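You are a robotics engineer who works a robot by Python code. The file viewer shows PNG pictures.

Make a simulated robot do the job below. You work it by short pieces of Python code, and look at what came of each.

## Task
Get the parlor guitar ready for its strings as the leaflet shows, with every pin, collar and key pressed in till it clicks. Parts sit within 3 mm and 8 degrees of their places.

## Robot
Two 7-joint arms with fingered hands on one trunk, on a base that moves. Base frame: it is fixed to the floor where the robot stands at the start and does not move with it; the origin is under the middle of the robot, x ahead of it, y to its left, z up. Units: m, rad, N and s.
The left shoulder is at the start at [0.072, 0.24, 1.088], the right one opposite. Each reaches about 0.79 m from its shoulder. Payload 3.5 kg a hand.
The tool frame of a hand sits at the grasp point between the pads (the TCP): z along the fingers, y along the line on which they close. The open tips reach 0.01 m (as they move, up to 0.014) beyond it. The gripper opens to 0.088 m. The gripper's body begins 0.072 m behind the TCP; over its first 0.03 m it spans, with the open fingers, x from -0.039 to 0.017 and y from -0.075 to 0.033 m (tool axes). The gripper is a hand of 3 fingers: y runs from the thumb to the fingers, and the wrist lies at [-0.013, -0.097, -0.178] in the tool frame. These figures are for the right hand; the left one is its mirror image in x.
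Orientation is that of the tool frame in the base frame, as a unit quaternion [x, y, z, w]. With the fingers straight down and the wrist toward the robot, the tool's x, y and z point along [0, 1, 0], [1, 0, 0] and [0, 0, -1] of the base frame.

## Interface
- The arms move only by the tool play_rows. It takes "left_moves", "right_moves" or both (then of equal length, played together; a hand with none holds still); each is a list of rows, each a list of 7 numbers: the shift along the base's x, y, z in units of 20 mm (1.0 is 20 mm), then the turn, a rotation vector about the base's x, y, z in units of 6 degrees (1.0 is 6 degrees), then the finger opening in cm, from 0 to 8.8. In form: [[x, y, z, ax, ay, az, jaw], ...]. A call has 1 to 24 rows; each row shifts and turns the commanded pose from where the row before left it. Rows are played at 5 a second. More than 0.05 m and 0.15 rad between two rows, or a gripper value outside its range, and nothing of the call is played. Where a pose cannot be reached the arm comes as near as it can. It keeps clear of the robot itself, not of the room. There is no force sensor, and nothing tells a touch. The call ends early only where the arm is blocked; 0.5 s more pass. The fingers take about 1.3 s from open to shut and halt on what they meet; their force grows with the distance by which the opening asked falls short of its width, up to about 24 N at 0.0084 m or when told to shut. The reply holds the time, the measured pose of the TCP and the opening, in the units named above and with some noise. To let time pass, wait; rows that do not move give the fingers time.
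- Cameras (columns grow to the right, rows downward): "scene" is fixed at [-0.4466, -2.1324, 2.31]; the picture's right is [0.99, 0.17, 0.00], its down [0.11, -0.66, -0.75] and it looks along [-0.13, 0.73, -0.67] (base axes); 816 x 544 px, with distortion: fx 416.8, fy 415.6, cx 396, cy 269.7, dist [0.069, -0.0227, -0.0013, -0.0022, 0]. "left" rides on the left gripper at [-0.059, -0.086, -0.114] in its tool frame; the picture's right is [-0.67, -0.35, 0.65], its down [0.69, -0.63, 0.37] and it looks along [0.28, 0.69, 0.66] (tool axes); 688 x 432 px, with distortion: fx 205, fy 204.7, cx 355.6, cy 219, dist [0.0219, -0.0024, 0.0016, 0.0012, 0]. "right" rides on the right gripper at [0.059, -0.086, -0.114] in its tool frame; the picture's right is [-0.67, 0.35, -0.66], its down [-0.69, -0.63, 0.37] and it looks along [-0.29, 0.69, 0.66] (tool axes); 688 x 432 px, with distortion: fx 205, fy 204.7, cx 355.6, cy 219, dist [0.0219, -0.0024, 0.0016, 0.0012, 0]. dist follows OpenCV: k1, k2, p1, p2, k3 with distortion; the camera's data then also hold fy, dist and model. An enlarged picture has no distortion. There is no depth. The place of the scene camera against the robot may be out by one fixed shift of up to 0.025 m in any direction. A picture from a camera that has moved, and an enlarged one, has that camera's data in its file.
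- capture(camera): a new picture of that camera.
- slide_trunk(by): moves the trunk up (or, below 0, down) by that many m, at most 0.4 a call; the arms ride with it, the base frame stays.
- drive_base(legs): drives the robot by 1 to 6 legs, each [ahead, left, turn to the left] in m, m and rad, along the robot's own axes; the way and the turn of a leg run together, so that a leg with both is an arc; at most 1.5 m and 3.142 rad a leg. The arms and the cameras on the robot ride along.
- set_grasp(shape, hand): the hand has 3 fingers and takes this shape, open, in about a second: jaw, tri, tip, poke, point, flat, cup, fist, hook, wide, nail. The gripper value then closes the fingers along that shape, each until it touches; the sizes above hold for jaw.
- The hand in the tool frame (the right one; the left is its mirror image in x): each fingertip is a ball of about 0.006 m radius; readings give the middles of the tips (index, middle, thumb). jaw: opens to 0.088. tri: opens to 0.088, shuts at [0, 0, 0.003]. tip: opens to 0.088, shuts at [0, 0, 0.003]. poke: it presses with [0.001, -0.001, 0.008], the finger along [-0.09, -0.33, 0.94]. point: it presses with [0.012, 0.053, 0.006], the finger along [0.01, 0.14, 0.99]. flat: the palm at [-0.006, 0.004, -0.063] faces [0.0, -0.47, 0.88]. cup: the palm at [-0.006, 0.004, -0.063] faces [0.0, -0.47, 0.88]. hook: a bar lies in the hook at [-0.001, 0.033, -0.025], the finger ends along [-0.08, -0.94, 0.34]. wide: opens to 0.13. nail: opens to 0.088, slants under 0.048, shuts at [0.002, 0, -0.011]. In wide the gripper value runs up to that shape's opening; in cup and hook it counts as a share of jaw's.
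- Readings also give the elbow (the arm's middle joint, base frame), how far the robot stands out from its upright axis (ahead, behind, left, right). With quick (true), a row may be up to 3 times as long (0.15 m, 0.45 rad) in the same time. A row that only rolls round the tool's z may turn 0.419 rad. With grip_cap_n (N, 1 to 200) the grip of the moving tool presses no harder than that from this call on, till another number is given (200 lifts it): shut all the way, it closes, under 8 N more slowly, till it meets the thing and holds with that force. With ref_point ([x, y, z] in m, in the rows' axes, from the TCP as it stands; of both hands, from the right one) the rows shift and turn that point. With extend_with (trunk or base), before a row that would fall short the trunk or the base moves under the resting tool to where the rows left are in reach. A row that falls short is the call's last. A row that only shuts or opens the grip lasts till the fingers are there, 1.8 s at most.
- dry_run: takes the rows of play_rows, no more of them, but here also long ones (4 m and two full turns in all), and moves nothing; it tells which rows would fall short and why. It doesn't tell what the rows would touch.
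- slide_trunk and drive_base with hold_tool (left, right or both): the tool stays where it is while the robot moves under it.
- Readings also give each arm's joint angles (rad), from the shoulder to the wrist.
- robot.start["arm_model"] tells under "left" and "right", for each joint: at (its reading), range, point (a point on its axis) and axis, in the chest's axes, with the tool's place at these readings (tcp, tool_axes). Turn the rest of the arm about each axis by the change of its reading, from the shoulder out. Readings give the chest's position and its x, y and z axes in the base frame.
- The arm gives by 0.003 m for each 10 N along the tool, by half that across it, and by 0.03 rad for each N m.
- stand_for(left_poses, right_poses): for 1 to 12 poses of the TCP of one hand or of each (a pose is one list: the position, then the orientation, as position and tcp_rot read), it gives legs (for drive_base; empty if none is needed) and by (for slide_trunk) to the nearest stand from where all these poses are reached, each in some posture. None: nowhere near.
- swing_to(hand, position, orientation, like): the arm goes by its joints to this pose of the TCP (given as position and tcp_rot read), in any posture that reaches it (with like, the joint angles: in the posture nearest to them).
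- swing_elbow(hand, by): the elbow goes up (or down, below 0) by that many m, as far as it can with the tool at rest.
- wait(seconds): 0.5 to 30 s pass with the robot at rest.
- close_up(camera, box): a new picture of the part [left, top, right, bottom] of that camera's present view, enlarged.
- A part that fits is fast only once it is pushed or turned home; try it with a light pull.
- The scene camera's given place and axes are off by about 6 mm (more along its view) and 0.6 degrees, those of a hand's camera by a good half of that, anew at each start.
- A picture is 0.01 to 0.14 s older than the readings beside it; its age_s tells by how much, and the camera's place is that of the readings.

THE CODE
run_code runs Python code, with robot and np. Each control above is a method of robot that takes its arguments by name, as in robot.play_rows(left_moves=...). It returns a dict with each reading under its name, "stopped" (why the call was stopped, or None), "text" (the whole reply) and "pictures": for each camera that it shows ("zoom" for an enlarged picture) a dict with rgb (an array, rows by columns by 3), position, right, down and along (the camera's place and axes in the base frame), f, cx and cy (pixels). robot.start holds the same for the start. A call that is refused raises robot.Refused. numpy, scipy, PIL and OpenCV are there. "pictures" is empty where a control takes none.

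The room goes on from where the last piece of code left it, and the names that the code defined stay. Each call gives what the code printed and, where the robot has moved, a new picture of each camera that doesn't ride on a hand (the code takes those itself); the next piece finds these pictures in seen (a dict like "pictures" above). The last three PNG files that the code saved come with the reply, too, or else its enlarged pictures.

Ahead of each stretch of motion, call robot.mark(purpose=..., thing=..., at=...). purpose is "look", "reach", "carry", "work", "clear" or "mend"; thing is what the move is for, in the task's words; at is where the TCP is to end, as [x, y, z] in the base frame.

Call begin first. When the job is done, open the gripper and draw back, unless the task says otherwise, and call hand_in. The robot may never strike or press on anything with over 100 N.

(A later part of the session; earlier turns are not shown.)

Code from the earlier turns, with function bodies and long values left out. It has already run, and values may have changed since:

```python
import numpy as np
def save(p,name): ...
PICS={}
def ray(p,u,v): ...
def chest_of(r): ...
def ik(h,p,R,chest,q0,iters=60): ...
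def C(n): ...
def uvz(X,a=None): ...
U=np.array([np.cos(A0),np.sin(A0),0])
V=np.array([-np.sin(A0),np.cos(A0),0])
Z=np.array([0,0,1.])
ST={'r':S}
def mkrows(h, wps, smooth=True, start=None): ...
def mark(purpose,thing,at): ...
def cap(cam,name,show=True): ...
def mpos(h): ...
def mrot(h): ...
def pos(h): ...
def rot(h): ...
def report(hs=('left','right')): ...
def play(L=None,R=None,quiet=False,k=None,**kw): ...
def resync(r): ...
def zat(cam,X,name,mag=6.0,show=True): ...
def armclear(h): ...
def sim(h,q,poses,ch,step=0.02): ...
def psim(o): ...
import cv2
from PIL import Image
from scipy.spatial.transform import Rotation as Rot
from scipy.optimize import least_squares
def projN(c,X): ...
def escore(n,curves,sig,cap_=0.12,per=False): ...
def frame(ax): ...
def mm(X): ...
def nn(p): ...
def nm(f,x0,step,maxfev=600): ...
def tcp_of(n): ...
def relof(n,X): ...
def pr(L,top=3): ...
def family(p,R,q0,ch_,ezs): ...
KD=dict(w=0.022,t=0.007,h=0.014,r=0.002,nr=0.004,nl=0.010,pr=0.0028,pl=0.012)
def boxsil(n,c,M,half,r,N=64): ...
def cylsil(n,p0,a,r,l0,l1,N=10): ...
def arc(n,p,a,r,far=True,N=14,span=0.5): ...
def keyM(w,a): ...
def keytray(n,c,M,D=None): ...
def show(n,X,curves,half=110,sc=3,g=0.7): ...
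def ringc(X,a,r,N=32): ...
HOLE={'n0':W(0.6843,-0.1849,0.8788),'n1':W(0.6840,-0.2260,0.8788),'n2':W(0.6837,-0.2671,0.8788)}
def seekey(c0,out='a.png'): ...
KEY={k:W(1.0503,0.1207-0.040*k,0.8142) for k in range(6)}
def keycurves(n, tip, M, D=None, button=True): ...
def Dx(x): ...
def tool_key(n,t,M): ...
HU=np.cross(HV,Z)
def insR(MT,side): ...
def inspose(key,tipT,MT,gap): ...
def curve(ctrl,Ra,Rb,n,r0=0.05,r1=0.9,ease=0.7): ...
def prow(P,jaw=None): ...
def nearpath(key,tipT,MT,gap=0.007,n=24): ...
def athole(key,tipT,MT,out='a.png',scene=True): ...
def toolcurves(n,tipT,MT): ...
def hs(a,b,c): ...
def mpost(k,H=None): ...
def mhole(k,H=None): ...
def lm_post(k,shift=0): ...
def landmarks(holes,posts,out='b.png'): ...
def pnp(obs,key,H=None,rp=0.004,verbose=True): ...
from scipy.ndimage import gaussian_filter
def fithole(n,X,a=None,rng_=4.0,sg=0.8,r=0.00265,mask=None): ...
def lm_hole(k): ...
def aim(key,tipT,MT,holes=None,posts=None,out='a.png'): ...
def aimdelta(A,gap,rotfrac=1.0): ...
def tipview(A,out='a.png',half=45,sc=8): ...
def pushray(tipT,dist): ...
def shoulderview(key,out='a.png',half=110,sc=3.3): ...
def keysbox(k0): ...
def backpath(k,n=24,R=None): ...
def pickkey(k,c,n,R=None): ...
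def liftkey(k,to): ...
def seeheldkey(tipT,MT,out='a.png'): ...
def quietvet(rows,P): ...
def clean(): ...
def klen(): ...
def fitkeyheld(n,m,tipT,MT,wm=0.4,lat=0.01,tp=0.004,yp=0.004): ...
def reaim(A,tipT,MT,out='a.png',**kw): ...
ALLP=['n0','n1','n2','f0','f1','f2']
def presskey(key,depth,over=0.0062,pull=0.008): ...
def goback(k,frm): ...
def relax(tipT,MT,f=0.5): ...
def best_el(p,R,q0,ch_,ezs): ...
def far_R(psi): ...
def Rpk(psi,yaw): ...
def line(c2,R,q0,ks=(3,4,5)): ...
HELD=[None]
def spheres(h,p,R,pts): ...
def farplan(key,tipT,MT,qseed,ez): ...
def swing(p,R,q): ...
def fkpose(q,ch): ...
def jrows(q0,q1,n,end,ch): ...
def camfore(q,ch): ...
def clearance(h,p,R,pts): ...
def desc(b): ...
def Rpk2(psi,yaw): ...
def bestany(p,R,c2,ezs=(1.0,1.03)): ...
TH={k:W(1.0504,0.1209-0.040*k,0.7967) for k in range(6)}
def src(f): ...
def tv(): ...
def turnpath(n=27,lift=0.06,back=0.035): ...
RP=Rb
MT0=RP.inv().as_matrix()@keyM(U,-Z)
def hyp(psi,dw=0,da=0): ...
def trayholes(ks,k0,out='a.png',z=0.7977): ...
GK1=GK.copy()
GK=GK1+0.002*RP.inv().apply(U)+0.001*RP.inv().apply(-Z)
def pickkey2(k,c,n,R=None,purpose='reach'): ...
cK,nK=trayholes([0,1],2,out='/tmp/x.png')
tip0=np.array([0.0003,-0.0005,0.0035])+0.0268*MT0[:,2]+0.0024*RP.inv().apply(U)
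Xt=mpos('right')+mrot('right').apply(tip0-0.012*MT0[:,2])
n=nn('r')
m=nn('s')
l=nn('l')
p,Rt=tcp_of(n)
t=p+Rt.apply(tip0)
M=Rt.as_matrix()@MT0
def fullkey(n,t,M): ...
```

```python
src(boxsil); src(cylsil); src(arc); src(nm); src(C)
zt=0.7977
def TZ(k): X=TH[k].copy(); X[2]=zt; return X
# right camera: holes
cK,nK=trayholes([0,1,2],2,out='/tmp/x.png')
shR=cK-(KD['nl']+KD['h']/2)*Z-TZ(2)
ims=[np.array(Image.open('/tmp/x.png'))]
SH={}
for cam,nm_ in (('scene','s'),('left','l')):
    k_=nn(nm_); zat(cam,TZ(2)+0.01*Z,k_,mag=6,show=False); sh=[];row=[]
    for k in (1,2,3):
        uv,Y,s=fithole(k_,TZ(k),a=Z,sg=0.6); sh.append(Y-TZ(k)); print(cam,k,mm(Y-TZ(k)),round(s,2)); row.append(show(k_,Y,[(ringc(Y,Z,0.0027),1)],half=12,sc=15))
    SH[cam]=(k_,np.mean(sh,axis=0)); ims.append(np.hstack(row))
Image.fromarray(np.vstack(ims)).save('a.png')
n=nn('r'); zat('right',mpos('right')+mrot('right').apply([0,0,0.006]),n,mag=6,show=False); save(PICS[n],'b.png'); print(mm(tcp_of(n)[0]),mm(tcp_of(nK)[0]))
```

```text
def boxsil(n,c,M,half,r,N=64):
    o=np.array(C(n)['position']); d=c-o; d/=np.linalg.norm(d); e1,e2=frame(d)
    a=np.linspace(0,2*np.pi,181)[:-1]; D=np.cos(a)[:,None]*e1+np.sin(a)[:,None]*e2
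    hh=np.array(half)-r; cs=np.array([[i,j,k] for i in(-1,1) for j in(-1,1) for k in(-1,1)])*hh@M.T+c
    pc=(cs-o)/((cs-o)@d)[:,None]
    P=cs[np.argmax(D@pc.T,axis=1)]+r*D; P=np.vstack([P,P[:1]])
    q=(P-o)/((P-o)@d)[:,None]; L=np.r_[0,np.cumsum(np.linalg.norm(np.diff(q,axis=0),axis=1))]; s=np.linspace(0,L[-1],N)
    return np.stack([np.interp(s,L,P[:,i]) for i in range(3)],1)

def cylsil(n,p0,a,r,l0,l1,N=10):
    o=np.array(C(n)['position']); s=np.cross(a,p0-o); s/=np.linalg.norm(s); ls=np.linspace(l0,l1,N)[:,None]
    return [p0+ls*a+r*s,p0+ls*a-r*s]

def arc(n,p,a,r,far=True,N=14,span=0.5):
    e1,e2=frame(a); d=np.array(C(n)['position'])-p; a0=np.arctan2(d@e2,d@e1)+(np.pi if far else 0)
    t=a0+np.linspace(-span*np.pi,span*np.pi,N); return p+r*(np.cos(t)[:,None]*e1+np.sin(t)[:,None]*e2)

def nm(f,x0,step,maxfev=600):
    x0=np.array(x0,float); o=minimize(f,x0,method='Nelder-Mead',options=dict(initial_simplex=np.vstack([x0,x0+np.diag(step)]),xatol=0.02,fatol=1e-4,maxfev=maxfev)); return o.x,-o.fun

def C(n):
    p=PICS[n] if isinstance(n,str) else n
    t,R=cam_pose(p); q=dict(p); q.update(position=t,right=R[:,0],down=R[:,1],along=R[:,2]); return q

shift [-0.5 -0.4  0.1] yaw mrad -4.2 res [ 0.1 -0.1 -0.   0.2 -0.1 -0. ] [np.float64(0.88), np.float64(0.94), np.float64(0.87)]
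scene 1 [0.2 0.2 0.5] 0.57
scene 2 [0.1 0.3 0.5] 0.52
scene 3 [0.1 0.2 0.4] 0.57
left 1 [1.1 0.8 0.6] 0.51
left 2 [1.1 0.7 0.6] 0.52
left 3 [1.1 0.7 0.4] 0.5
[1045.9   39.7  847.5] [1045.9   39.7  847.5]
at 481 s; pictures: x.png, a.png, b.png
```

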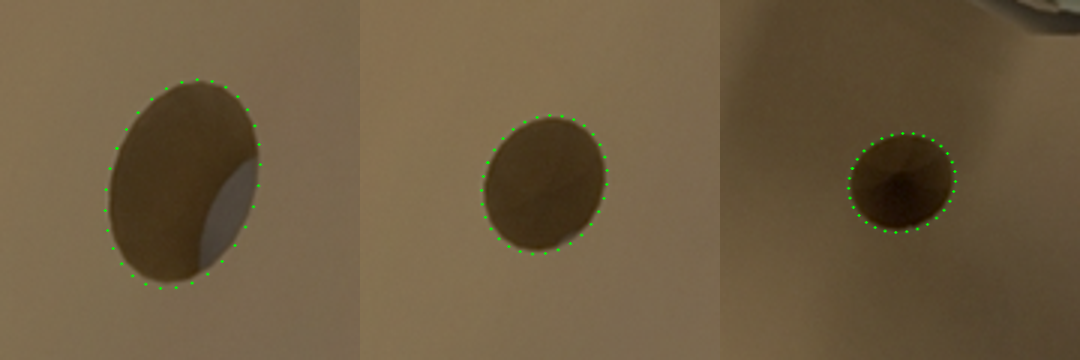

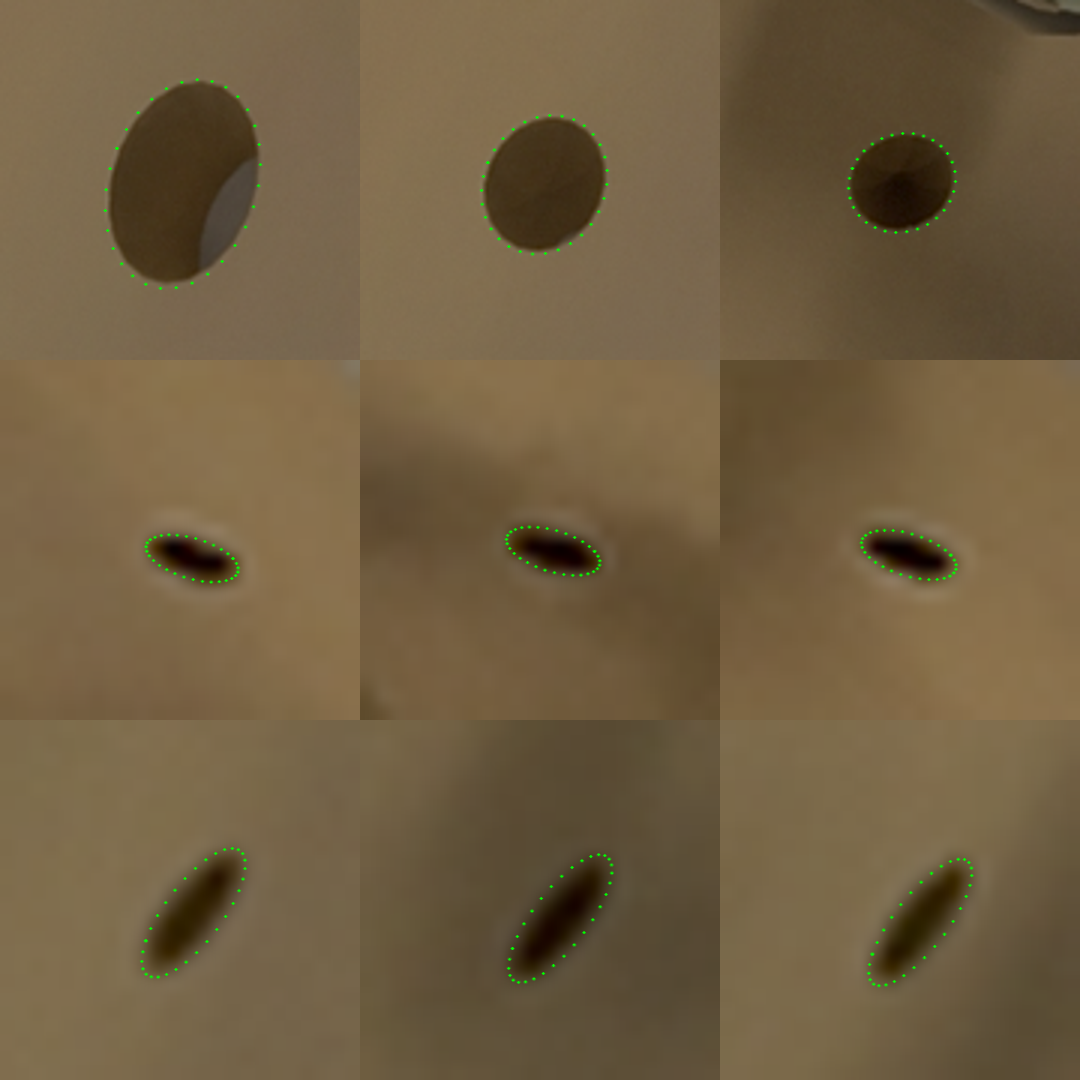

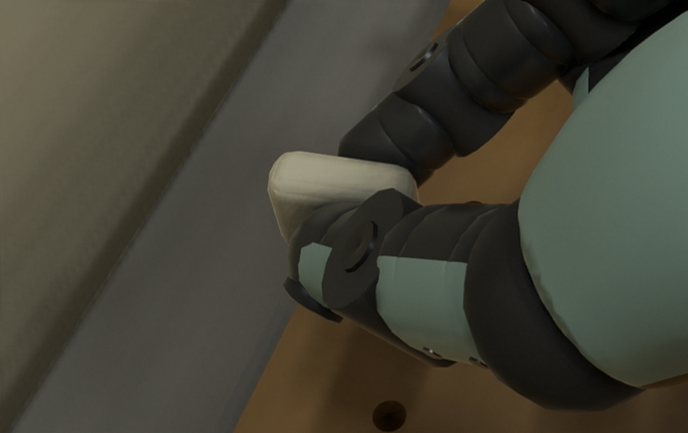

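```python
# thumb outline in the hand camera (picture-plane mm about the tool point), from the last picture
def thumbmask(n,P):
    # True where the 3D points P are not behind the thumb
    p,Rt=tcp_of(n); c=C(n); uv=projN(c,P)-projN(c,p+Rt.apply([0,0,0.006]))
    poly=THP+THS
    return np.array([cv2.pointPolygonTest(poly.astype(np.float32),(float(a),float(b)),True)<-3 for a,b in uv])
import cv2
uv0=projN(C(n),tcp_of(n)[0]+tcp_of(n)[1].apply([0,0,0.006]))
THP=np.array([[287,262],[289,238],[308,215],[330,204],[362,202],[380,190],[393,188],[422,204],[520,204],[560,300],[480,368],[440,366],[340,316],[335,324],[295,303],[283,281]],float)-uv0; THS=np.zeros(2)
def btncurves(n,t,M,shift=0):
    B=boxsil(n,t-klen()*M[:,2],M,[KD['w']/2,KD['t']/2,KD['h']/2],KD['r'],N=72); return B
def vis_curves(n,t,M,mask=None):
    cv=keycurves(n,t,M,button=False)+[(btncurves(n,t,M),1.0)]
    ms=[thumbmask(n,P) for P,w in cv] if mask is None else mask
    out=[]
    for (P,w),v in zip(cv,ms):
        idx=np.where(v)[0]
        for sgm in np.split(idx,np.where(np.diff(idx)>1)[0]+1):
            if len(sgm)>2: out.append((P[sgm],w))
    return out,ms
p,Rt=tcp_of(n); M0=Rt.as_matrix()@MT0; c0=p+Rt.apply(tip0)-klen()*M0[:,2]
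ks_,ss_=SH['scene']; kl_,sl_=SH['left']
def geo(x):
    M=Rot.from_rotvec(M0@x[3:6]*0.03).as_matrix()@M0; return c0+1e-3*(M0@x[:3])+klen()*M[:,2],M
def f(x,sg,ms):
    t,M=geo(x)
    s=escore(n,vis_curves(n,t,M,ms)[0],sg*1.3,0.15)+0.7*escore(ks_,keycurves(ks_,t-shR+ss_,M,button=False),0.7,0.3)+0.7*escore(kl_,keycurves(kl_,t-shR+sl_,M,button=False),0.8,0.15)
    return -s+0.0003*x[3]**2+0.001*x[4]**2+0.002*x[5]**2+0.001*(x[:3]**2).sum()
res=[]
for x0 in ([0,0,0,0,0,0],[1.5,1,-1,0,0,0],[-1.5,1,-1,0,0,0],[-1.5,-1,-1,0,0,0],[1.5,-1,-1,0,0,0]):
    x=np.array(x0,float)
    for sg in (3.5,2,1.1):
        ms=vis_curves(n,*geo(x))[1]; x,s=nm(lambda x:f(x,sg,ms),x,[.4]*6,maxfev=700)
    res.append((s,x)); print(round(s,3),np.round(x,2))
x=max(res,key=lambda a:a[0])[1]; t,M=geo(x)
tipT,MT=tool_key(n,t,M); print(np.round(tipT*1000,1),np.round(MT,3),'centre',np.round((tipT-klen()*MT[:,2])*1000,1),'world axis',np.round(uvz(M[:,2]),3),np.round(uvz(M[:,0]),3))
Xt=t-0.016*M[:,2]
Image.fromarray(np.vstack([np.hstack([show(n,Xt,vis_curves(n,t,M)[0],half=120,sc=3),show(n,Xt,fullkey(n,t,M),half=120,sc=3)]),np.hstack([show(ks_,Xt,fullkey(ks_,t-shR+ss_,M),half=30,sc=12),show(kl_,Xt,fullkey(kl_,t-shR+sl_,M),half=45,sc=8)])])).save('a.png')
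```

```text
2.232 [-1.77  0.33 -1.06 -1.2  -0.1  -1.62]
2.232 [-1.77  0.32 -1.06 -1.2  -0.1  -1.67]
2.232 [-1.78  0.31 -1.07 -1.2  -0.1  -1.67]
2.232 [-1.77  0.33 -1.06 -1.19 -0.1  -1.64]
2.232 [-1.79  0.3  -1.1  -1.23 -0.09 -1.66]
[-19.6   0.8  19.8] [[ 0.612  0.059 -0.789]
 [-0.05   0.998  0.036]
 [ 0.789  0.018  0.614]] centre [ 0.8 -0.2  3.9] world axis [-0.006 -0.035 -0.999] [ 0.999  0.048 -0.007]
at 481 s; pictures: a.png
```

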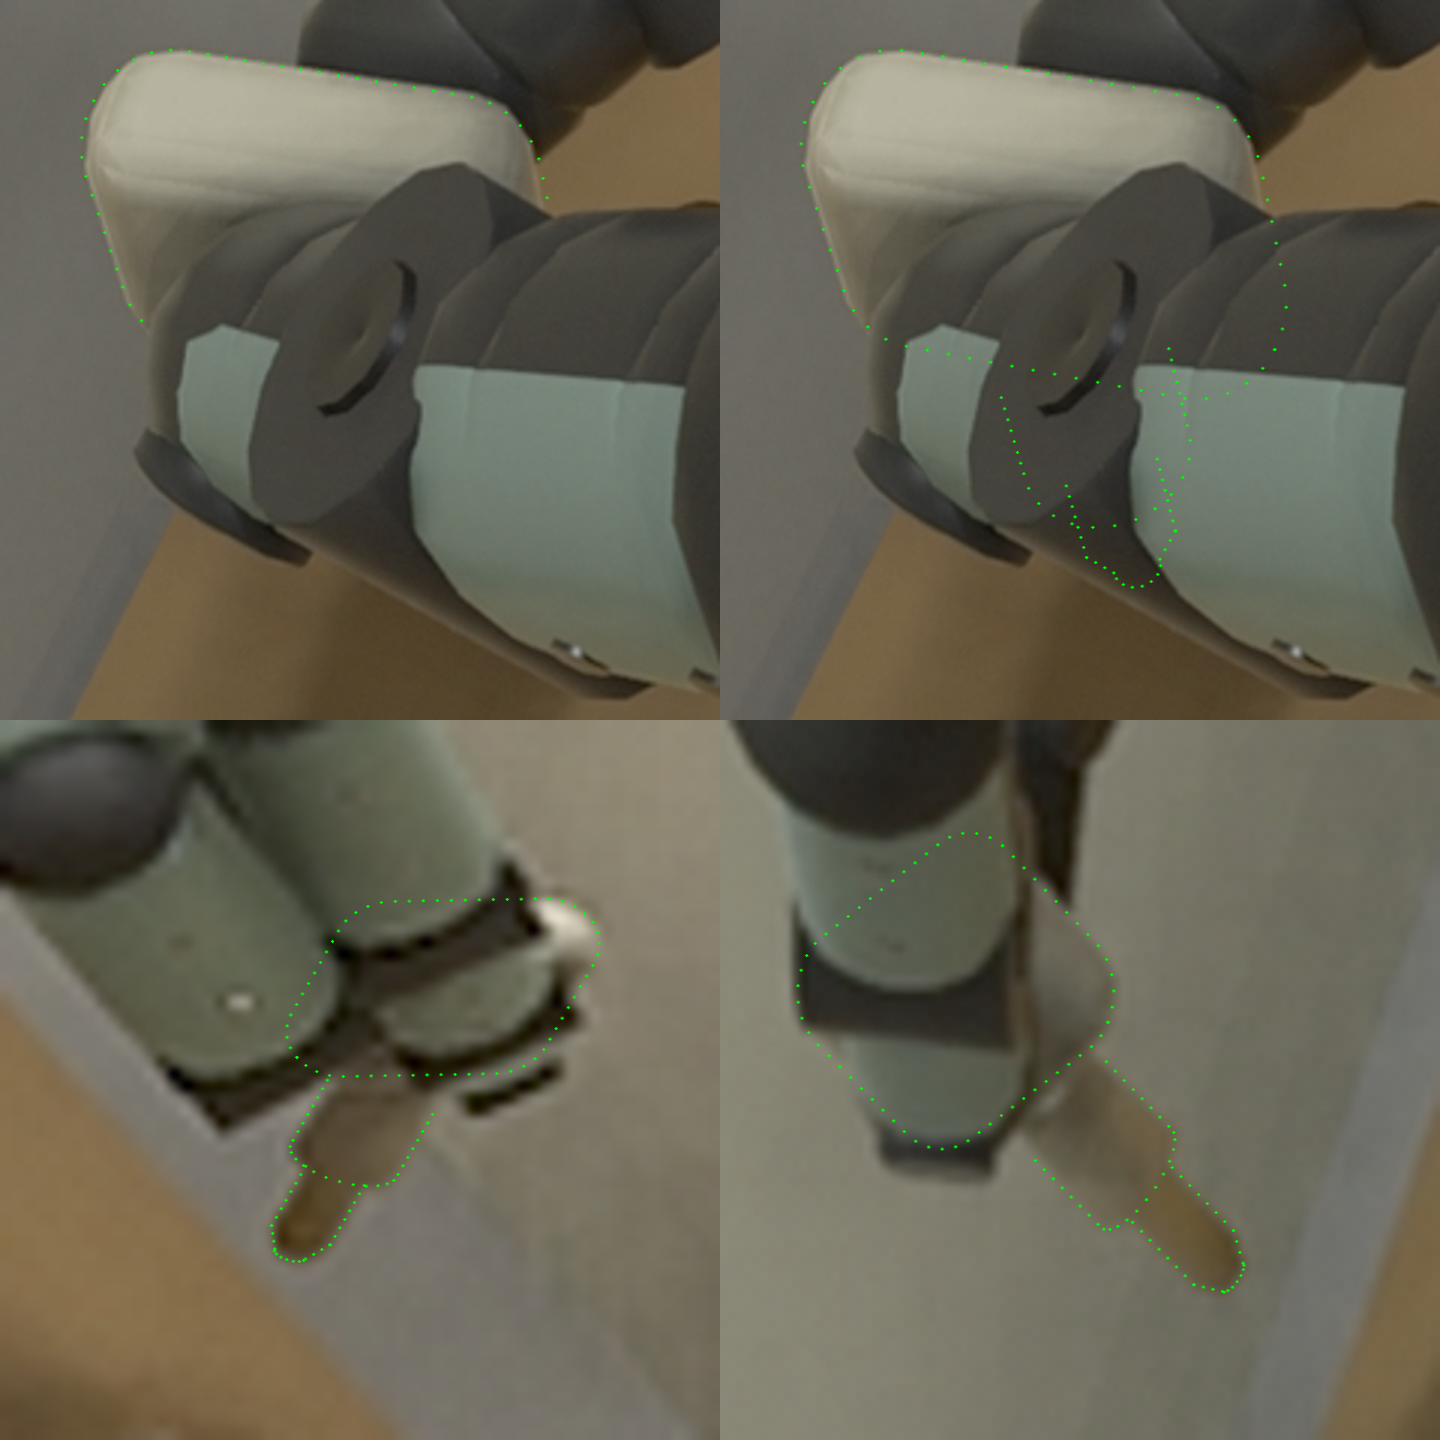

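```python
REF=(n,tipT.copy(),MT.copy())
r=ST['r']; print({k:v for k,v in r.items() if k not in('pictures','text') and ('base' in k or 'stand' in k or 'chest' in k or 'trunk' in k)})
print(np.arctan2(U[1],U[0]))
ch=chest_of(r); ch2=(ch[0]-0.295*V,ch[1]); q0=np.array(r['right_joint angles'])
HELD[0]=None; keysbox(4)
pi_,Ri=inspose('f0',tipT,MT,0.010); print(mm(pi_),np.round(uvz(Ri.as_matrix()[:,2]),2),np.round(uvz(Ri.as_matrix()[:,1]),2))
pS=pos('right')+0.028*Z-0.295*V
def carry_far(pS,Rs,pi_,Ri,n=20,mid=None):
    ctrl=[pS,pS+0.05*Z-0.03*U,pi_+0.11*U+0.06*Z,pi_+0.05*U+0.005*Z,pi_]
    return curve(ctrl,Rs,Ri,n,r0=0.0,r1=0.9)
q1,e=ik('right',pS,rot('right').as_matrix(),ch2,q0); print(q1.round(2),e)
P=carry_far(pS,rot('right'),pi_,Ri)
psim(sim('right',q1,P,ch2)[1::2])
for key in ('f0','f1','f2'):
    p_,R_=inspose(key,tipT,MT,-0.009); print(key)
    for b in family(p_,R_,[2.0,1.3,-1.7,1.2,-1.3,2.2,-2.7],ch2,[0.96,0.99,1.02,1.05,1.08]): pr([b])
```

```text
{'trunk travel left (down, up)': [-0.056, 0.399], 'stands out': [0.816, 0.246, 0.597, 0.351], 'chest position': [0.2908, 0.3266, 0.9526], 'chest axes': [[0.8993, 0.1461, -0.4121], [-0.1609, 0.987, -0.0011], [0.4066, 0.0673, 0.9111]]}
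0.15707963267948966
[ 801.8 -189.6  878.4] [-0.61  0.79 -0.02] [-0.04 -0.05 -1.  ]
[ 2.43  0.75 -2.28  1.27 -2.34  1.41 -0.5 ] 6.888419125368107e-06
  err   0.0 clr   35 cam/forearm    margin 0.36 minq6 1.29 q [ 2.45  0.88 -2.18  1.3  -2.17  1.29 -0.71] elbow [ 0.66 -0.33  1.1 ]
  err   0.0 clr   35 cam/forearm    margin 0.46 minq6 1.25 q [ 2.46  0.99 -2.08  1.3  -1.95  1.25 -0.99] elbow [ 0.64 -0.36  1.1 ]
  err   0.0 clr   35 cam/forearm    margin 0.51 minq6 1.28 q [ 2.46  1.07 -2.    1.29 -1.74  1.3  -1.27] elbow [ 0.63 -0.38  1.1 ]
  err   0.0 clr   35 cam/forearm    margin 0.52 minq6 1.36 q [ 2.44  1.13 -1.93  1.28 -1.55  1.39 -1.52] elbow [ 0.63 -0.39  1.1 ]
  err   0.0 clr   35 cam/forearm    margin 0.56 minq6 1.46 q [ 2.4   1.17 -1.87  1.27 -1.39  1.49 -1.72] elbow [ 0.62 -0.41  1.09]
  err   0.0 clr   35 cam/forearm    margin 0.61 minq6 1.57 q [ 2.34  1.2  -1.83  1.27 -1.26  1.6  -1.91] elbow [ 0.62 -0.42  1.08]
  err   0.0 clr   35 cam/forearm    margin 0.69 minq6 1.69 q [ 2.26  1.21 -1.8   1.26 -1.15  1.72 -2.1 ] elbow [ 0.63 -0.42  1.06]
  err   0.0 clr   35 cam/forearm    margin 0.69 minq6 1.83 q [ 2.18  1.2  -1.79  1.23 -1.06  1.88 -2.31] elbow [ 0.63 -0.42  1.05]
  err   0.0 clr   35 cam/forearm    margin 0.45 minq6 2.03 q [ 2.1   1.14 -1.8   1.16 -1.04  2.08 -2.55] elbow [ 0.64 -0.42  1.03]
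  err   0.1 clr   35 cam/forearm    margin 0.50 minq6 2.02 q [ 2.1   1.19 -1.79  1.25 -1.01  2.02 -2.5 ] elbow [ 0.64 -0.43  1.03]
f0
   clr   25 pip/head     mg 0.71 q [ 1.69  1.22 -1.09  1.37 -1.39  2.16 -2.29] el [ 0.62 -0.46  0.96]
   clr   25 pip/head     mg 0.67 q [ 1.85  1.26 -1.37  1.37 -1.22  2.06 -2.33] el [ 0.62 -0.45  0.99]
   clr   25 pip/head     mg 0.60 q [ 2.03  1.27 -1.66  1.37 -1.05  1.97 -2.4 ] el [ 0.62 -0.45  1.02]
   clr   25 pip/head     mg 0.51 q [ 2.22  1.23 -1.97  1.37 -0.88  1.91 -2.49] el [ 0.62 -0.43  1.05]
   clr   25 pip/head     mg 0.28 q [ 2.39  1.16 -2.28  1.36 -0.7   1.88 -2.62] el [ 0.63 -0.41  1.08]
f1
   clr   25 pip/head     mg 0.55 q [ 1.65  1.27 -1.07  1.31 -1.49  2.3  -2.45] el [ 0.61 -0.47  0.96]
   clr   25 pip/head     mg 0.52 q [ 1.83  1.31 -1.36  1.32 -1.3   2.18 -2.48] el [ 0.61 -0.47  0.99]
   clr   25 pip/head     mg 0.47 q [ 2.02  1.32 -1.68  1.32 -1.13  2.1  -2.54] el [ 0.61 -0.46  1.02]
   clr   25 pip/head     mg 0.38 q [ 2.22  1.28 -2.02  1.32 -0.95  2.03 -2.62] el [ 0.61 -0.44  1.05]
   clr   25 pip/head     mg 0.21 q [ 2.4   1.2  -2.36  1.31 -0.76  1.99 -2.75] el [ 0.62 -0.42  1.08]
f2
   clr   24 pip/head     mg 0.36 q [ 1.62  1.31 -1.04  1.24 -1.63  2.46 -2.64] el [ 0.6  -0.48  0.96]
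   clr   24 pip/head     mg 0.35 q [ 1.81  1.35 -1.37  1.24 -1.41  2.33 -2.65] el [ 0.6  -0.47  0.99]
   clr   24 pip/head     mg 0.30 q [ 2.02  1.36 -1.72  1.24 -1.22  2.23 -2.7 ] el [ 0.6  -0.47  1.02]
   clr   24 pip/head     mg 0.22 q [ 2.23  1.31 -2.09  1.24 -1.03  2.16 -2.78] el [ 0.61 -0.45  1.05]
   clr   24 pip/head     mg 0.08 q [ 2.42  1.21 -2.46  1.23 -0.82  2.12 -2.92] el [ 0.61 -0.43  1.08]
at 481 s; pictures: none, as the robot has not moved
```

```python
mark('carry','key',pi_)
play(R=mkrows('right',[dict(d=0.028*Z-0.004*U,n=2)],smooth=False),k=0.2)
hd=0.162; dw=-0.295*V
leg=[float(dw@[np.cos(hd),np.sin(hd),0]),float(dw@[-np.sin(hd),np.cos(hd),0]),0.0]; print(leg)
r=robot.drive_base(legs=[leg]); print(r['text'][:900]); resync(r); report(); print(mm(chest_of(r)[0]),armclear('right'),armclear('left'))
n=nn('r'); zat('right',mpos('right')+mrot('right').apply([0,0,0.006]),n,mag=6,show=False); save(PICS[n],'b.png')
```

```text
right meas [1042.8   40.6  875. ] est [1041.6   39.8  875.1] drot [-0.    0.09 -0.04] open 0.0042 elbow [ 0.667 -0.003  1.093] q [2.452, 0.766, -2.283, 1.306, -2.351, 1.422, -0.489] t 481.9
[-0.001451502502717895, -0.2949964290300555, 0.0]
time_s: 484.3
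left_position: [0.576, 0.3865, 0.9755]
left_tcp_rot: [0.877, 0.48, 0.002, -0.002]
left_opening: 0.0163
left_shape: jaw
left_fingertips: [[-0.0052, 0.0138, 0.0033], [0.0093, 0.0142, 0.0028], [-0.0001, -0.0151, 0.0033]]
left_joint angles: [2.279, 2.243, -1.185, 2.281, 2.724, -1.593, 0.408]
left_elbow: [0.2612, 0.5513, 1.0266]
right_position: [1.0716, -0.0845, 0.8753]
right_tcp_rot: [0.896, 0.073, 0.436, -0.034]
right_opening: 0.0042
right_shape: tip
right_fingertips: [[0.002, 0.0073, 0.0031], [-0.0074, -0.0019, -0.0483], [0.0, -0.0082, 0.0017]]
right_joint angles: [2.452, 0.766, -2.283, 1.307, -2.351, 1.422, -0.489]
right_elbow: [0.7091, -0.1873, 1.0928]
trunk travel left (down, up): [-0.054, 0.401]
robot x, y, heading: [0.2446, 0.0186, 0.166]
stands out: [0.813, 0.246, 0.596, 0.355]
chest position: [0.3403, 0.0341, 0.9523]
chest axes: [[0.8981, 0.1532, -0.4123], [-0.1683, 0.
left meas [629.4 291.6 975.5] est [629.4 291.6 975.5] drot [0. 0. 0.] open 0.0163 elbow [0.344 0.504 1.027] q [2.279, 2.243, -1.185, 2.281, 2.724, -1.593, 0.408] t 484.3
right meas [1045.2 -251.1  875.3] est [1045.2 -251.1  875.3] drot [0. 0. 0.] open 0.0042 elbow [ 0.671 -0.296  1.093] q [2.452, 0.766, -2.283, 1.307, -2.351, 1.422, -0.489] t 484.3
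[341.4 -19.6 952.3] (np.float64(0.035420566450057776), 'cam/forearm') (np.float64(0.029234873090493614), 'cam/forearm')
at 484 s; pictures: scene, b.png
```

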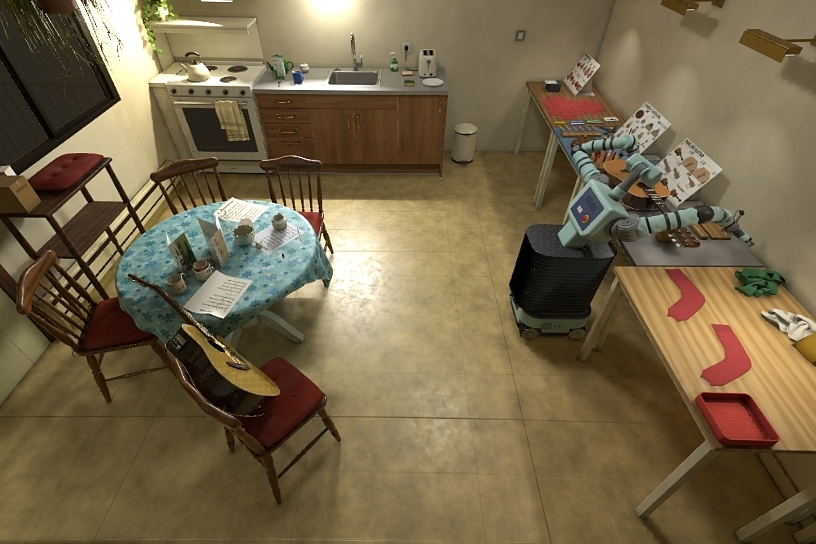

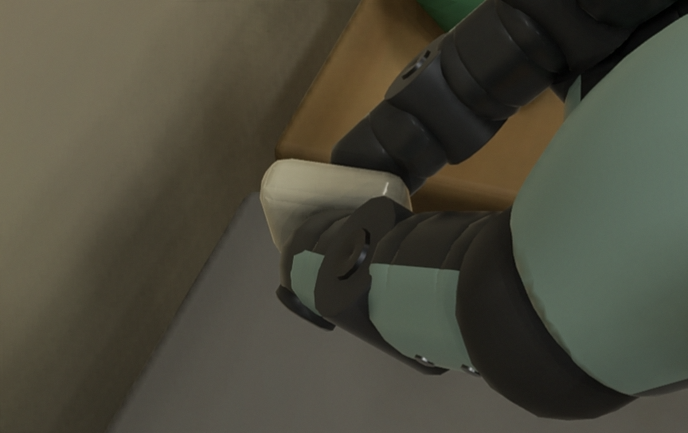

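```python
pi_,Ri=inspose('f0',tipT,MT,0.012)
ctrl=[pos('right'),pos('right')+0.045*Z-0.04*U,pi_+0.12*U+0.045*Z,pi_+0.05*U+0.004*Z,pi_]
P=curve(ctrl,rot('right'),Ri,18,r0=0.0,r1=0.92); rows=prow(P,0.0)
if quietvet(rows,P):
    mark('carry','key',pi_+(-0.012)*U)
    r=play(R=rows,k=0.6,grip_cap_n=7); print(r['stopped'],armclear('right'),r['right_fingertips'])
    cap('right','r_now')
    n=nn('r'); zat('right',HOLE['f0']+0.012*HU,n,mag=6,show=False); save(PICS[n],'b.png')
    m=nn('s'); zat('scene',HOLE['f0']+0.012*HU,m,show=False); save(PICS[m],'c.png')
```

```text
min clr (np.float64(0.03526997242410008), 'cam/forearm') min margin 0.31 max err 0.1 step 19.7 7.2
  err   0.1 clr   35 cam/forearm    margin 0.52 minq6 2.01 q [ 2.11  1.21 -1.8   1.27 -1.    2.01 -2.49] elbow [ 0.64 -0.43  1.03]
every row is in reach
right meas [ 803.2 -189.9  877.1] est [ 803.8 -189.6  878.4] drot [-0.    0.28 -0.08] open 0.0043 elbow [ 0.633 -0.432  1.031] q [2.115, 1.225, -1.799, 1.285, -0.998, 2.007, -2.482] t 488.4
None (np.float64(0.03527023825037812), 'cam/forearm') [[0.002, 0.0073, 0.0031], [-0.0074, -0.0019, -0.0483], [0.0, -0.0082, 0.0017]]
at 488 s; pictures: scene, r_now.png, b.png, c.png
```

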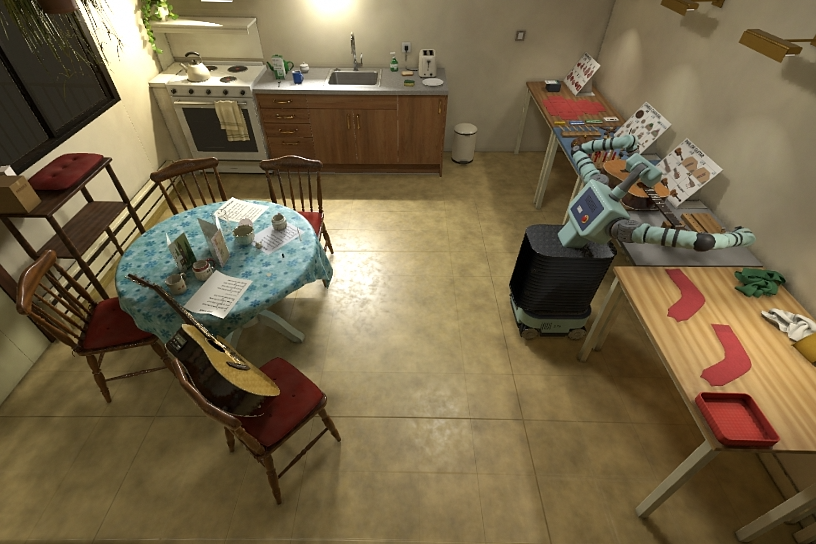

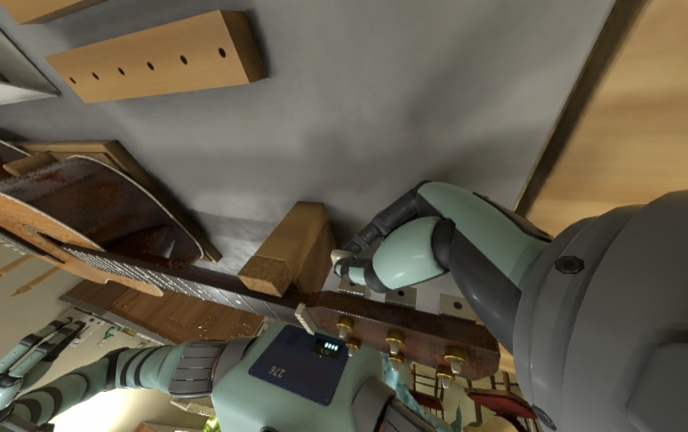

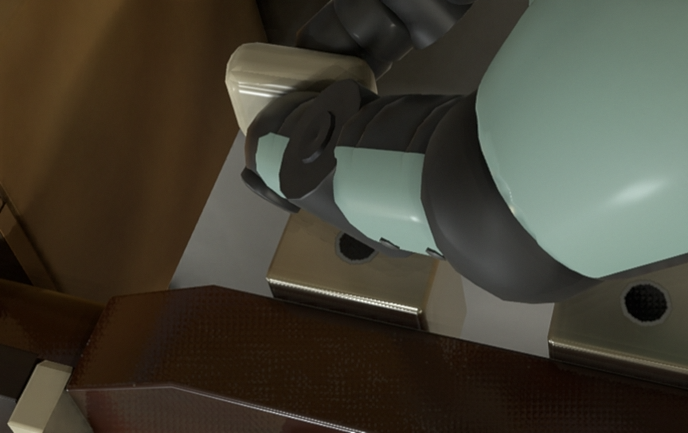

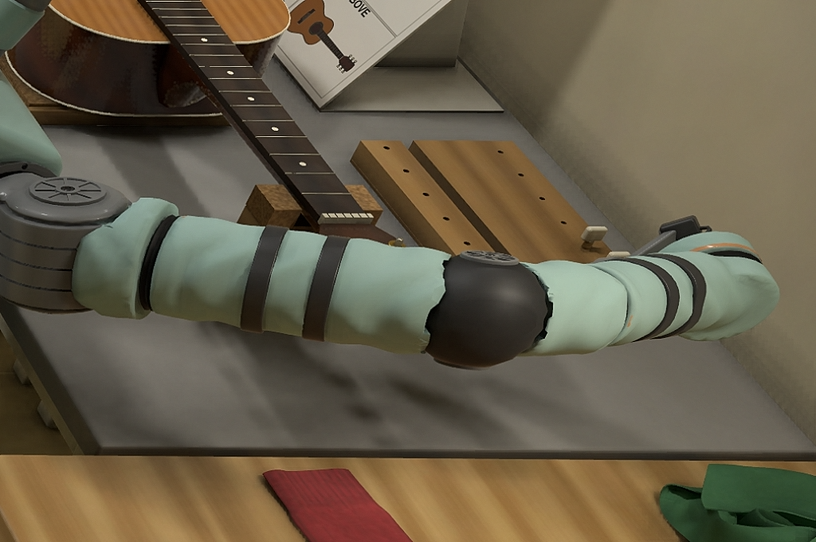

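```python
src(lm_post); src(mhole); print(ALLP)
def fitbtn(n,tipT,MT,tp=0.01,rp=(0.0006,0.001,0.002)):
    p,Rt=tcp_of(n); M0=Rt.as_matrix()@MT; c0=p+Rt.apply(tipT)-klen()*M0[:,2]
    def geo(x):
        M=Rot.from_rotvec(M0@x[3:6]*0.03).as_matrix()@M0; return c0+1e-3*(M0@x[:3])+klen()*M[:,2],M
    def f(x,sg,ms):
        t,M=geo(x); return -escore(n,vis_curves(n,t,M,ms)[0],sg,0.3)+rp[0]*x[3]**2+rp[1]*x[4]**2+rp[2]*x[5]**2+tp*(x[:3]**2).sum()
    x=np.zeros(6)
    for sg in (3,1.3):
        ms=vis_curves(n,*geo(x))[1]; x,s=nm(lambda x:f(x,sg,ms),x,[.3]*6,maxfev=700)
    return (*geo(x),s,x)
def lm_hole2(k):
    n=nn('r'); zat('right',mhole(k),n,mag=6,show=False)
    def mask(Y):
        v=thumbmask(n,ringc(Y,HU,0.0031,33)[:-1]); return v if v.sum()>6 else np.ones(32,bool)
    X=mhole(k)+HSH[0]
    m0=mask(X)
    uv,Y,s=fithole(n,X,mask=lambda Y:m0,rng_=2.0)
    m1=mask(Y); uv,Y,s=fithole(n,Y,mask=lambda Y:m1,rng_=0.4)
    return n,uv,Y,s,m1.sum()
HSH=[np.zeros(3)]
obs=landmarks(['f1','f2'],['f0','f1','f2','n0','n1','n2'],out='b.png'); Hh,Rh=pnp(obs,'f0'); print([round(float(o[4]),2) for o in obs])
n=nn('r'); zat('right',mpos('right')+mrot('right').apply([-0.008,0,0.012]),n,mag=6,show=False)
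tR,MR,sR,xR=fitbtn(REF[0],REF[1],REF[2]); print('ref',np.round(xR,2),round(sR,2))
t,M,s,x=fitbtn(n,REF[1],REF[2]); print('now',np.round(x,2),round(s,2))
p,Rt=tcp_of(n); t0=p+Rt.apply(REF[1]); M0=Rt.as_matrix()@REF[2]
print('HOLE-TIP (ref pose)',mm(Hh-t0),'(refit)',mm(Hh-t),np.round(uvz(M0[:,2]),3))
Xt=t0-0.010*M0[:,2]
Image.fromarray(np.hstack([show(n,Xt,fullkey(n,t0,M0)+[(ringc(Hh,HU,0.0027),1)],half=150,sc=2.4),show(n,Xt,fullkey(n,t,M),half=150,sc=2.4)])).save('a.png')
```

```text
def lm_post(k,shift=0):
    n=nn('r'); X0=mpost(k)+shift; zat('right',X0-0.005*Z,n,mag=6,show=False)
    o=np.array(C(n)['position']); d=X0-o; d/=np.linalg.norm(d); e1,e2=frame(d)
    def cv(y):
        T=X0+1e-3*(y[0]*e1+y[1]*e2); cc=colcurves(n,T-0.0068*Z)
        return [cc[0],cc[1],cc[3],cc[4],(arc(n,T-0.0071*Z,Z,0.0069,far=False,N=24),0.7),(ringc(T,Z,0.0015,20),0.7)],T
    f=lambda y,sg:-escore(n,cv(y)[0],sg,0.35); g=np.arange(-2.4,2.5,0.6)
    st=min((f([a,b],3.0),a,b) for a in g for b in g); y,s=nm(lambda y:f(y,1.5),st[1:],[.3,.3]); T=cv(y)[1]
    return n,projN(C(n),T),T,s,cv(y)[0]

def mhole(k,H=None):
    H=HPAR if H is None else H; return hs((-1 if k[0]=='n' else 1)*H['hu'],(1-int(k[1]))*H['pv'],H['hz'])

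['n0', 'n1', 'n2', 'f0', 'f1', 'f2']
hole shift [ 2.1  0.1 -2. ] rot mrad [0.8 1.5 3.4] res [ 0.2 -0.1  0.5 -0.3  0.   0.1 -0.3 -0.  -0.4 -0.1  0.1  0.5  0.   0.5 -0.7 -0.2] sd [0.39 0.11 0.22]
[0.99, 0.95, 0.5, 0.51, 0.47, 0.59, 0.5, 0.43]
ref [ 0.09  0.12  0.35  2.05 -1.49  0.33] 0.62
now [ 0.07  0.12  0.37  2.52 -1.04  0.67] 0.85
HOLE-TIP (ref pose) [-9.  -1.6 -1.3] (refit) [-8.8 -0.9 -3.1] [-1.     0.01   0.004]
at 488 s; pictures: b.png, a.png
```

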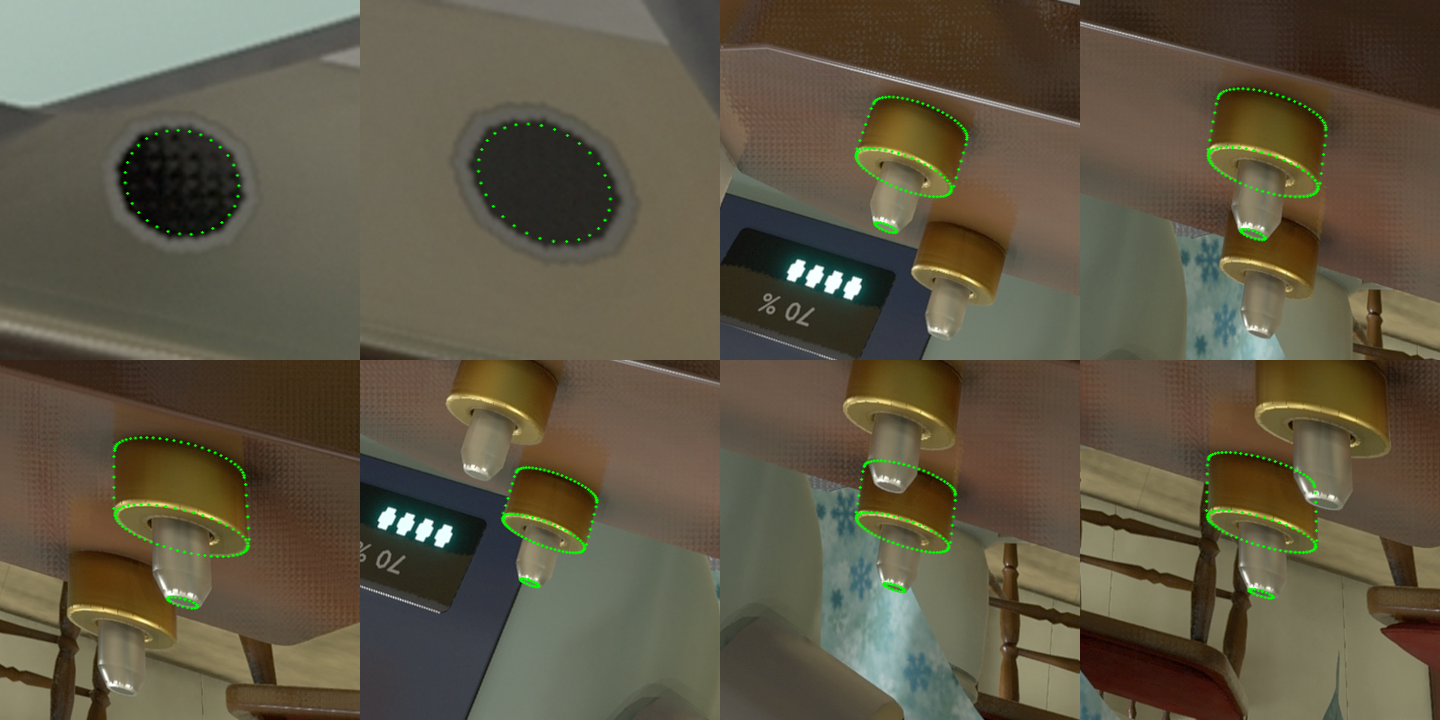

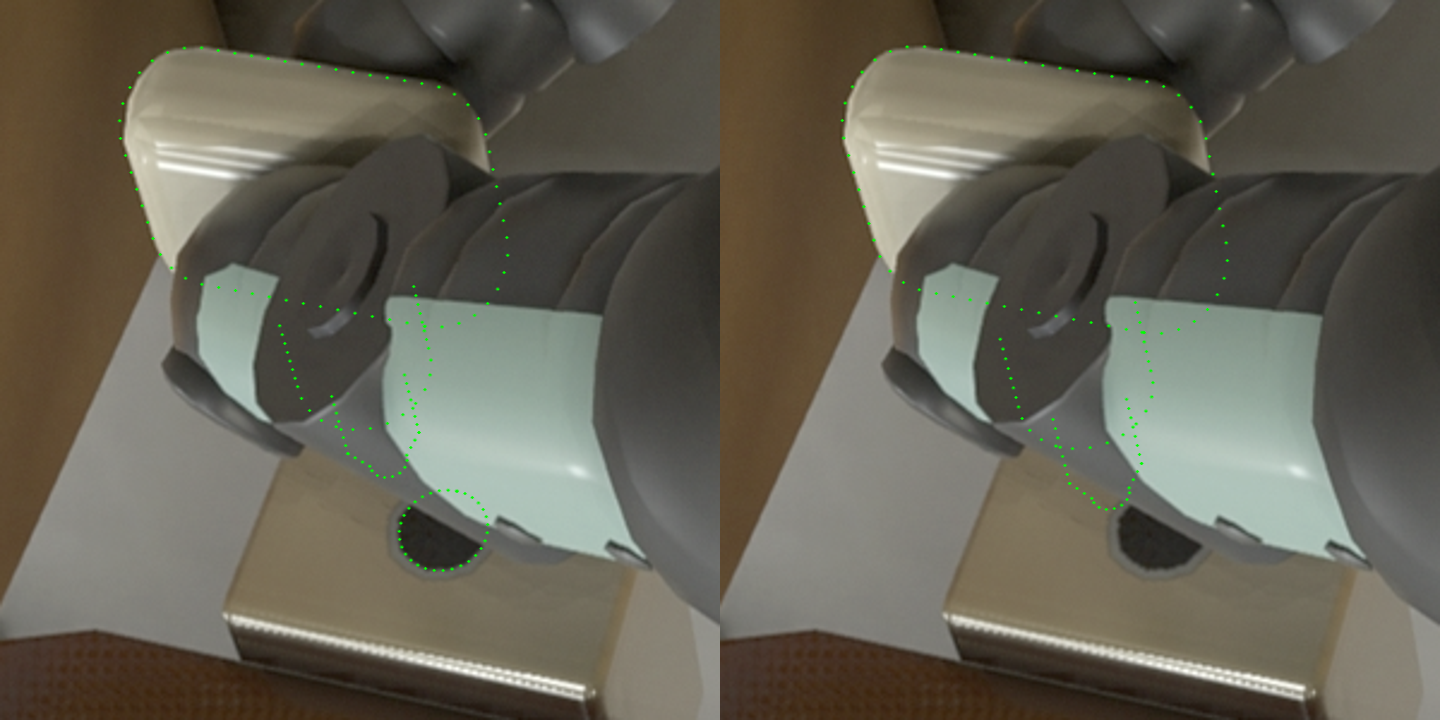

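```python
def edgecmp(n0,n1,out='c.png',half=130,sc=5.5):
    ims=[]
    for n_ in (n0,n1):
        p,Rt=tcp_of(n_); uv=projN(C(n_),p+Rt.apply([-0.003,0,0.008])); g=np.log(PICS[n_]['rgb'].astype(np.float32).mean(2)+10)
        Mx=np.array([[sc,0,(half-uv[0])*sc],[0,sc,(half-uv[1])*sc]]); w=cv2.warpAffine(gaussian_filter(g,0.7),Mx,(int(2*half*sc),int(2*half*sc)),flags=cv2.INTER_CUBIC)
        gy,gx=np.gradient(w); ims.append(np.clip(np.hypot(gx,gy)*sc*900,0,255))
    Image.fromarray(np.dstack([ims[0],ims[1],ims[1]*0]).astype(np.uint8)).save(out)
def aimfar(key,tipT,MT,holes,posts=ALLP,own=True):
    n=nn('r'); zat('right',mpos('right')+mrot('right').apply([-0.008,0,0.012]),n,mag=6,show=False)
    obs=landmarks(holes,posts,out='/tmp/lm.png'); Hh,Rh=pnp(obs,key)
    if own:
        HSH[0]=Hh-mhole(key); n2,uv,Y,s,cnt=lm_hole2(key); print('own hole',mm(Y-Hh),round(s,2),cnt)
        if cnt>=12 and cnt<32+1 and s>0.6: Hh,Rh=pnp(obs+[('h',key,n2,uv,s)],key)
    p,Rt=tcp_of(n); t=p+Rt.apply(tipT); M=Rt.as_matrix()@MT
    tb,Mb,s,x=fitbtn(n,tipT,MT); print('button fit',np.round(x,2),round(s,2),'lm',[round(float(o[4]),2) for o in obs])
    print('HOLE-TIP',mm(Hh-t),'axis',np.round(uvz(M[:,2]),3),'wide',np.round(uvz(M[:,0]),3),'HU',np.round(uvz(Rh.apply(HU)),3))
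    Xt=t-0.006*M[:,2]
    Image.fromarray(np.hstack([show(n,Xt,[],half=150,sc=2.4),show(n,Xt,fullkey(n,t,M)+[(ringc(Hh,HU,0.0027),1)],half=150,sc=2.4)])).save('a.png')
    return dict(n=n,t=t,M=M,H=Hh,Rh=Rh,key=key,side=-1,tipT=tipT,MT=MT)
edgecmp(REF[0],n)
A=dict(n=n,t=t0,M=M0,H=Hh,Rh=Rh,key='f0',side=-1,tipT=REF[1],MT=REF[2])
d,dR=aimdelta(A,0.0015); print(mm(d),np.degrees(uvz(dR.as_rotvec())).round(2))
play(R=mkrows('right',[dict(d=d*0.6+0.4*(d-(d@HU)*HU),R=dR*rot('right'),n=1),dict(d=0.4*(d@HU)*HU,n=1)],smooth=False),k=0.0)
A=aimfar('f0',REF[1],REF[2],['f1','f2'])
```

```text
[-7.5 -1.6 -1.2] [-0.1  -0.21  0.09]
right meas [ 796.4 -190.2  875.7] est [ 795.9 -191.3  876.5] drot [ 0.22  0.18 -0.16] open 0.0043 elbow [ 0.626 -0.436  1.033] q [2.115, 1.251, -1.794, 1.328, -0.991, 1.981, -2.461] t 489.0
hole shift [ 1.4  0.4 -1.6] rot mrad [1.1 0.2 3.4] res [-0.2 -0.6  0.4  0.   0.2  0.3  0.4  0.2 -0.7  0.   0.1  0.2 -0.1  0.2 -0.2  0. ] sd [0.38 0.1  0.22]
own hole [ 0.  0. -0.] 0.98 12
hole shift [ 1.5  0.4 -1.6] rot mrad [ 1.2 -0.   3.5] res [-0.2 -0.5  0.3 -0.   0.2  0.4  0.4  0.3 -0.7 -0.   0.1  0.3 -0.   0.2 -0.1  0.   0.  -0.1] sd [0.26 0.06 0.14]
button fit [ 0.19  0.25  0.22  1.81 -0.9   0.63] 0.79 lm [0.88, 0.95, 0.6, 0.51, 0.43, 0.5, 0.52, 0.48]
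HOLE-TIP [-2.6 -0.3 -0. ] axis [-1.     0.013  0.002] wide [0.013 1.    0.003] HU [ 1.    -0.005  0.   ]
at 489 s; pictures: scene, c.png, lm.png, a.png
```

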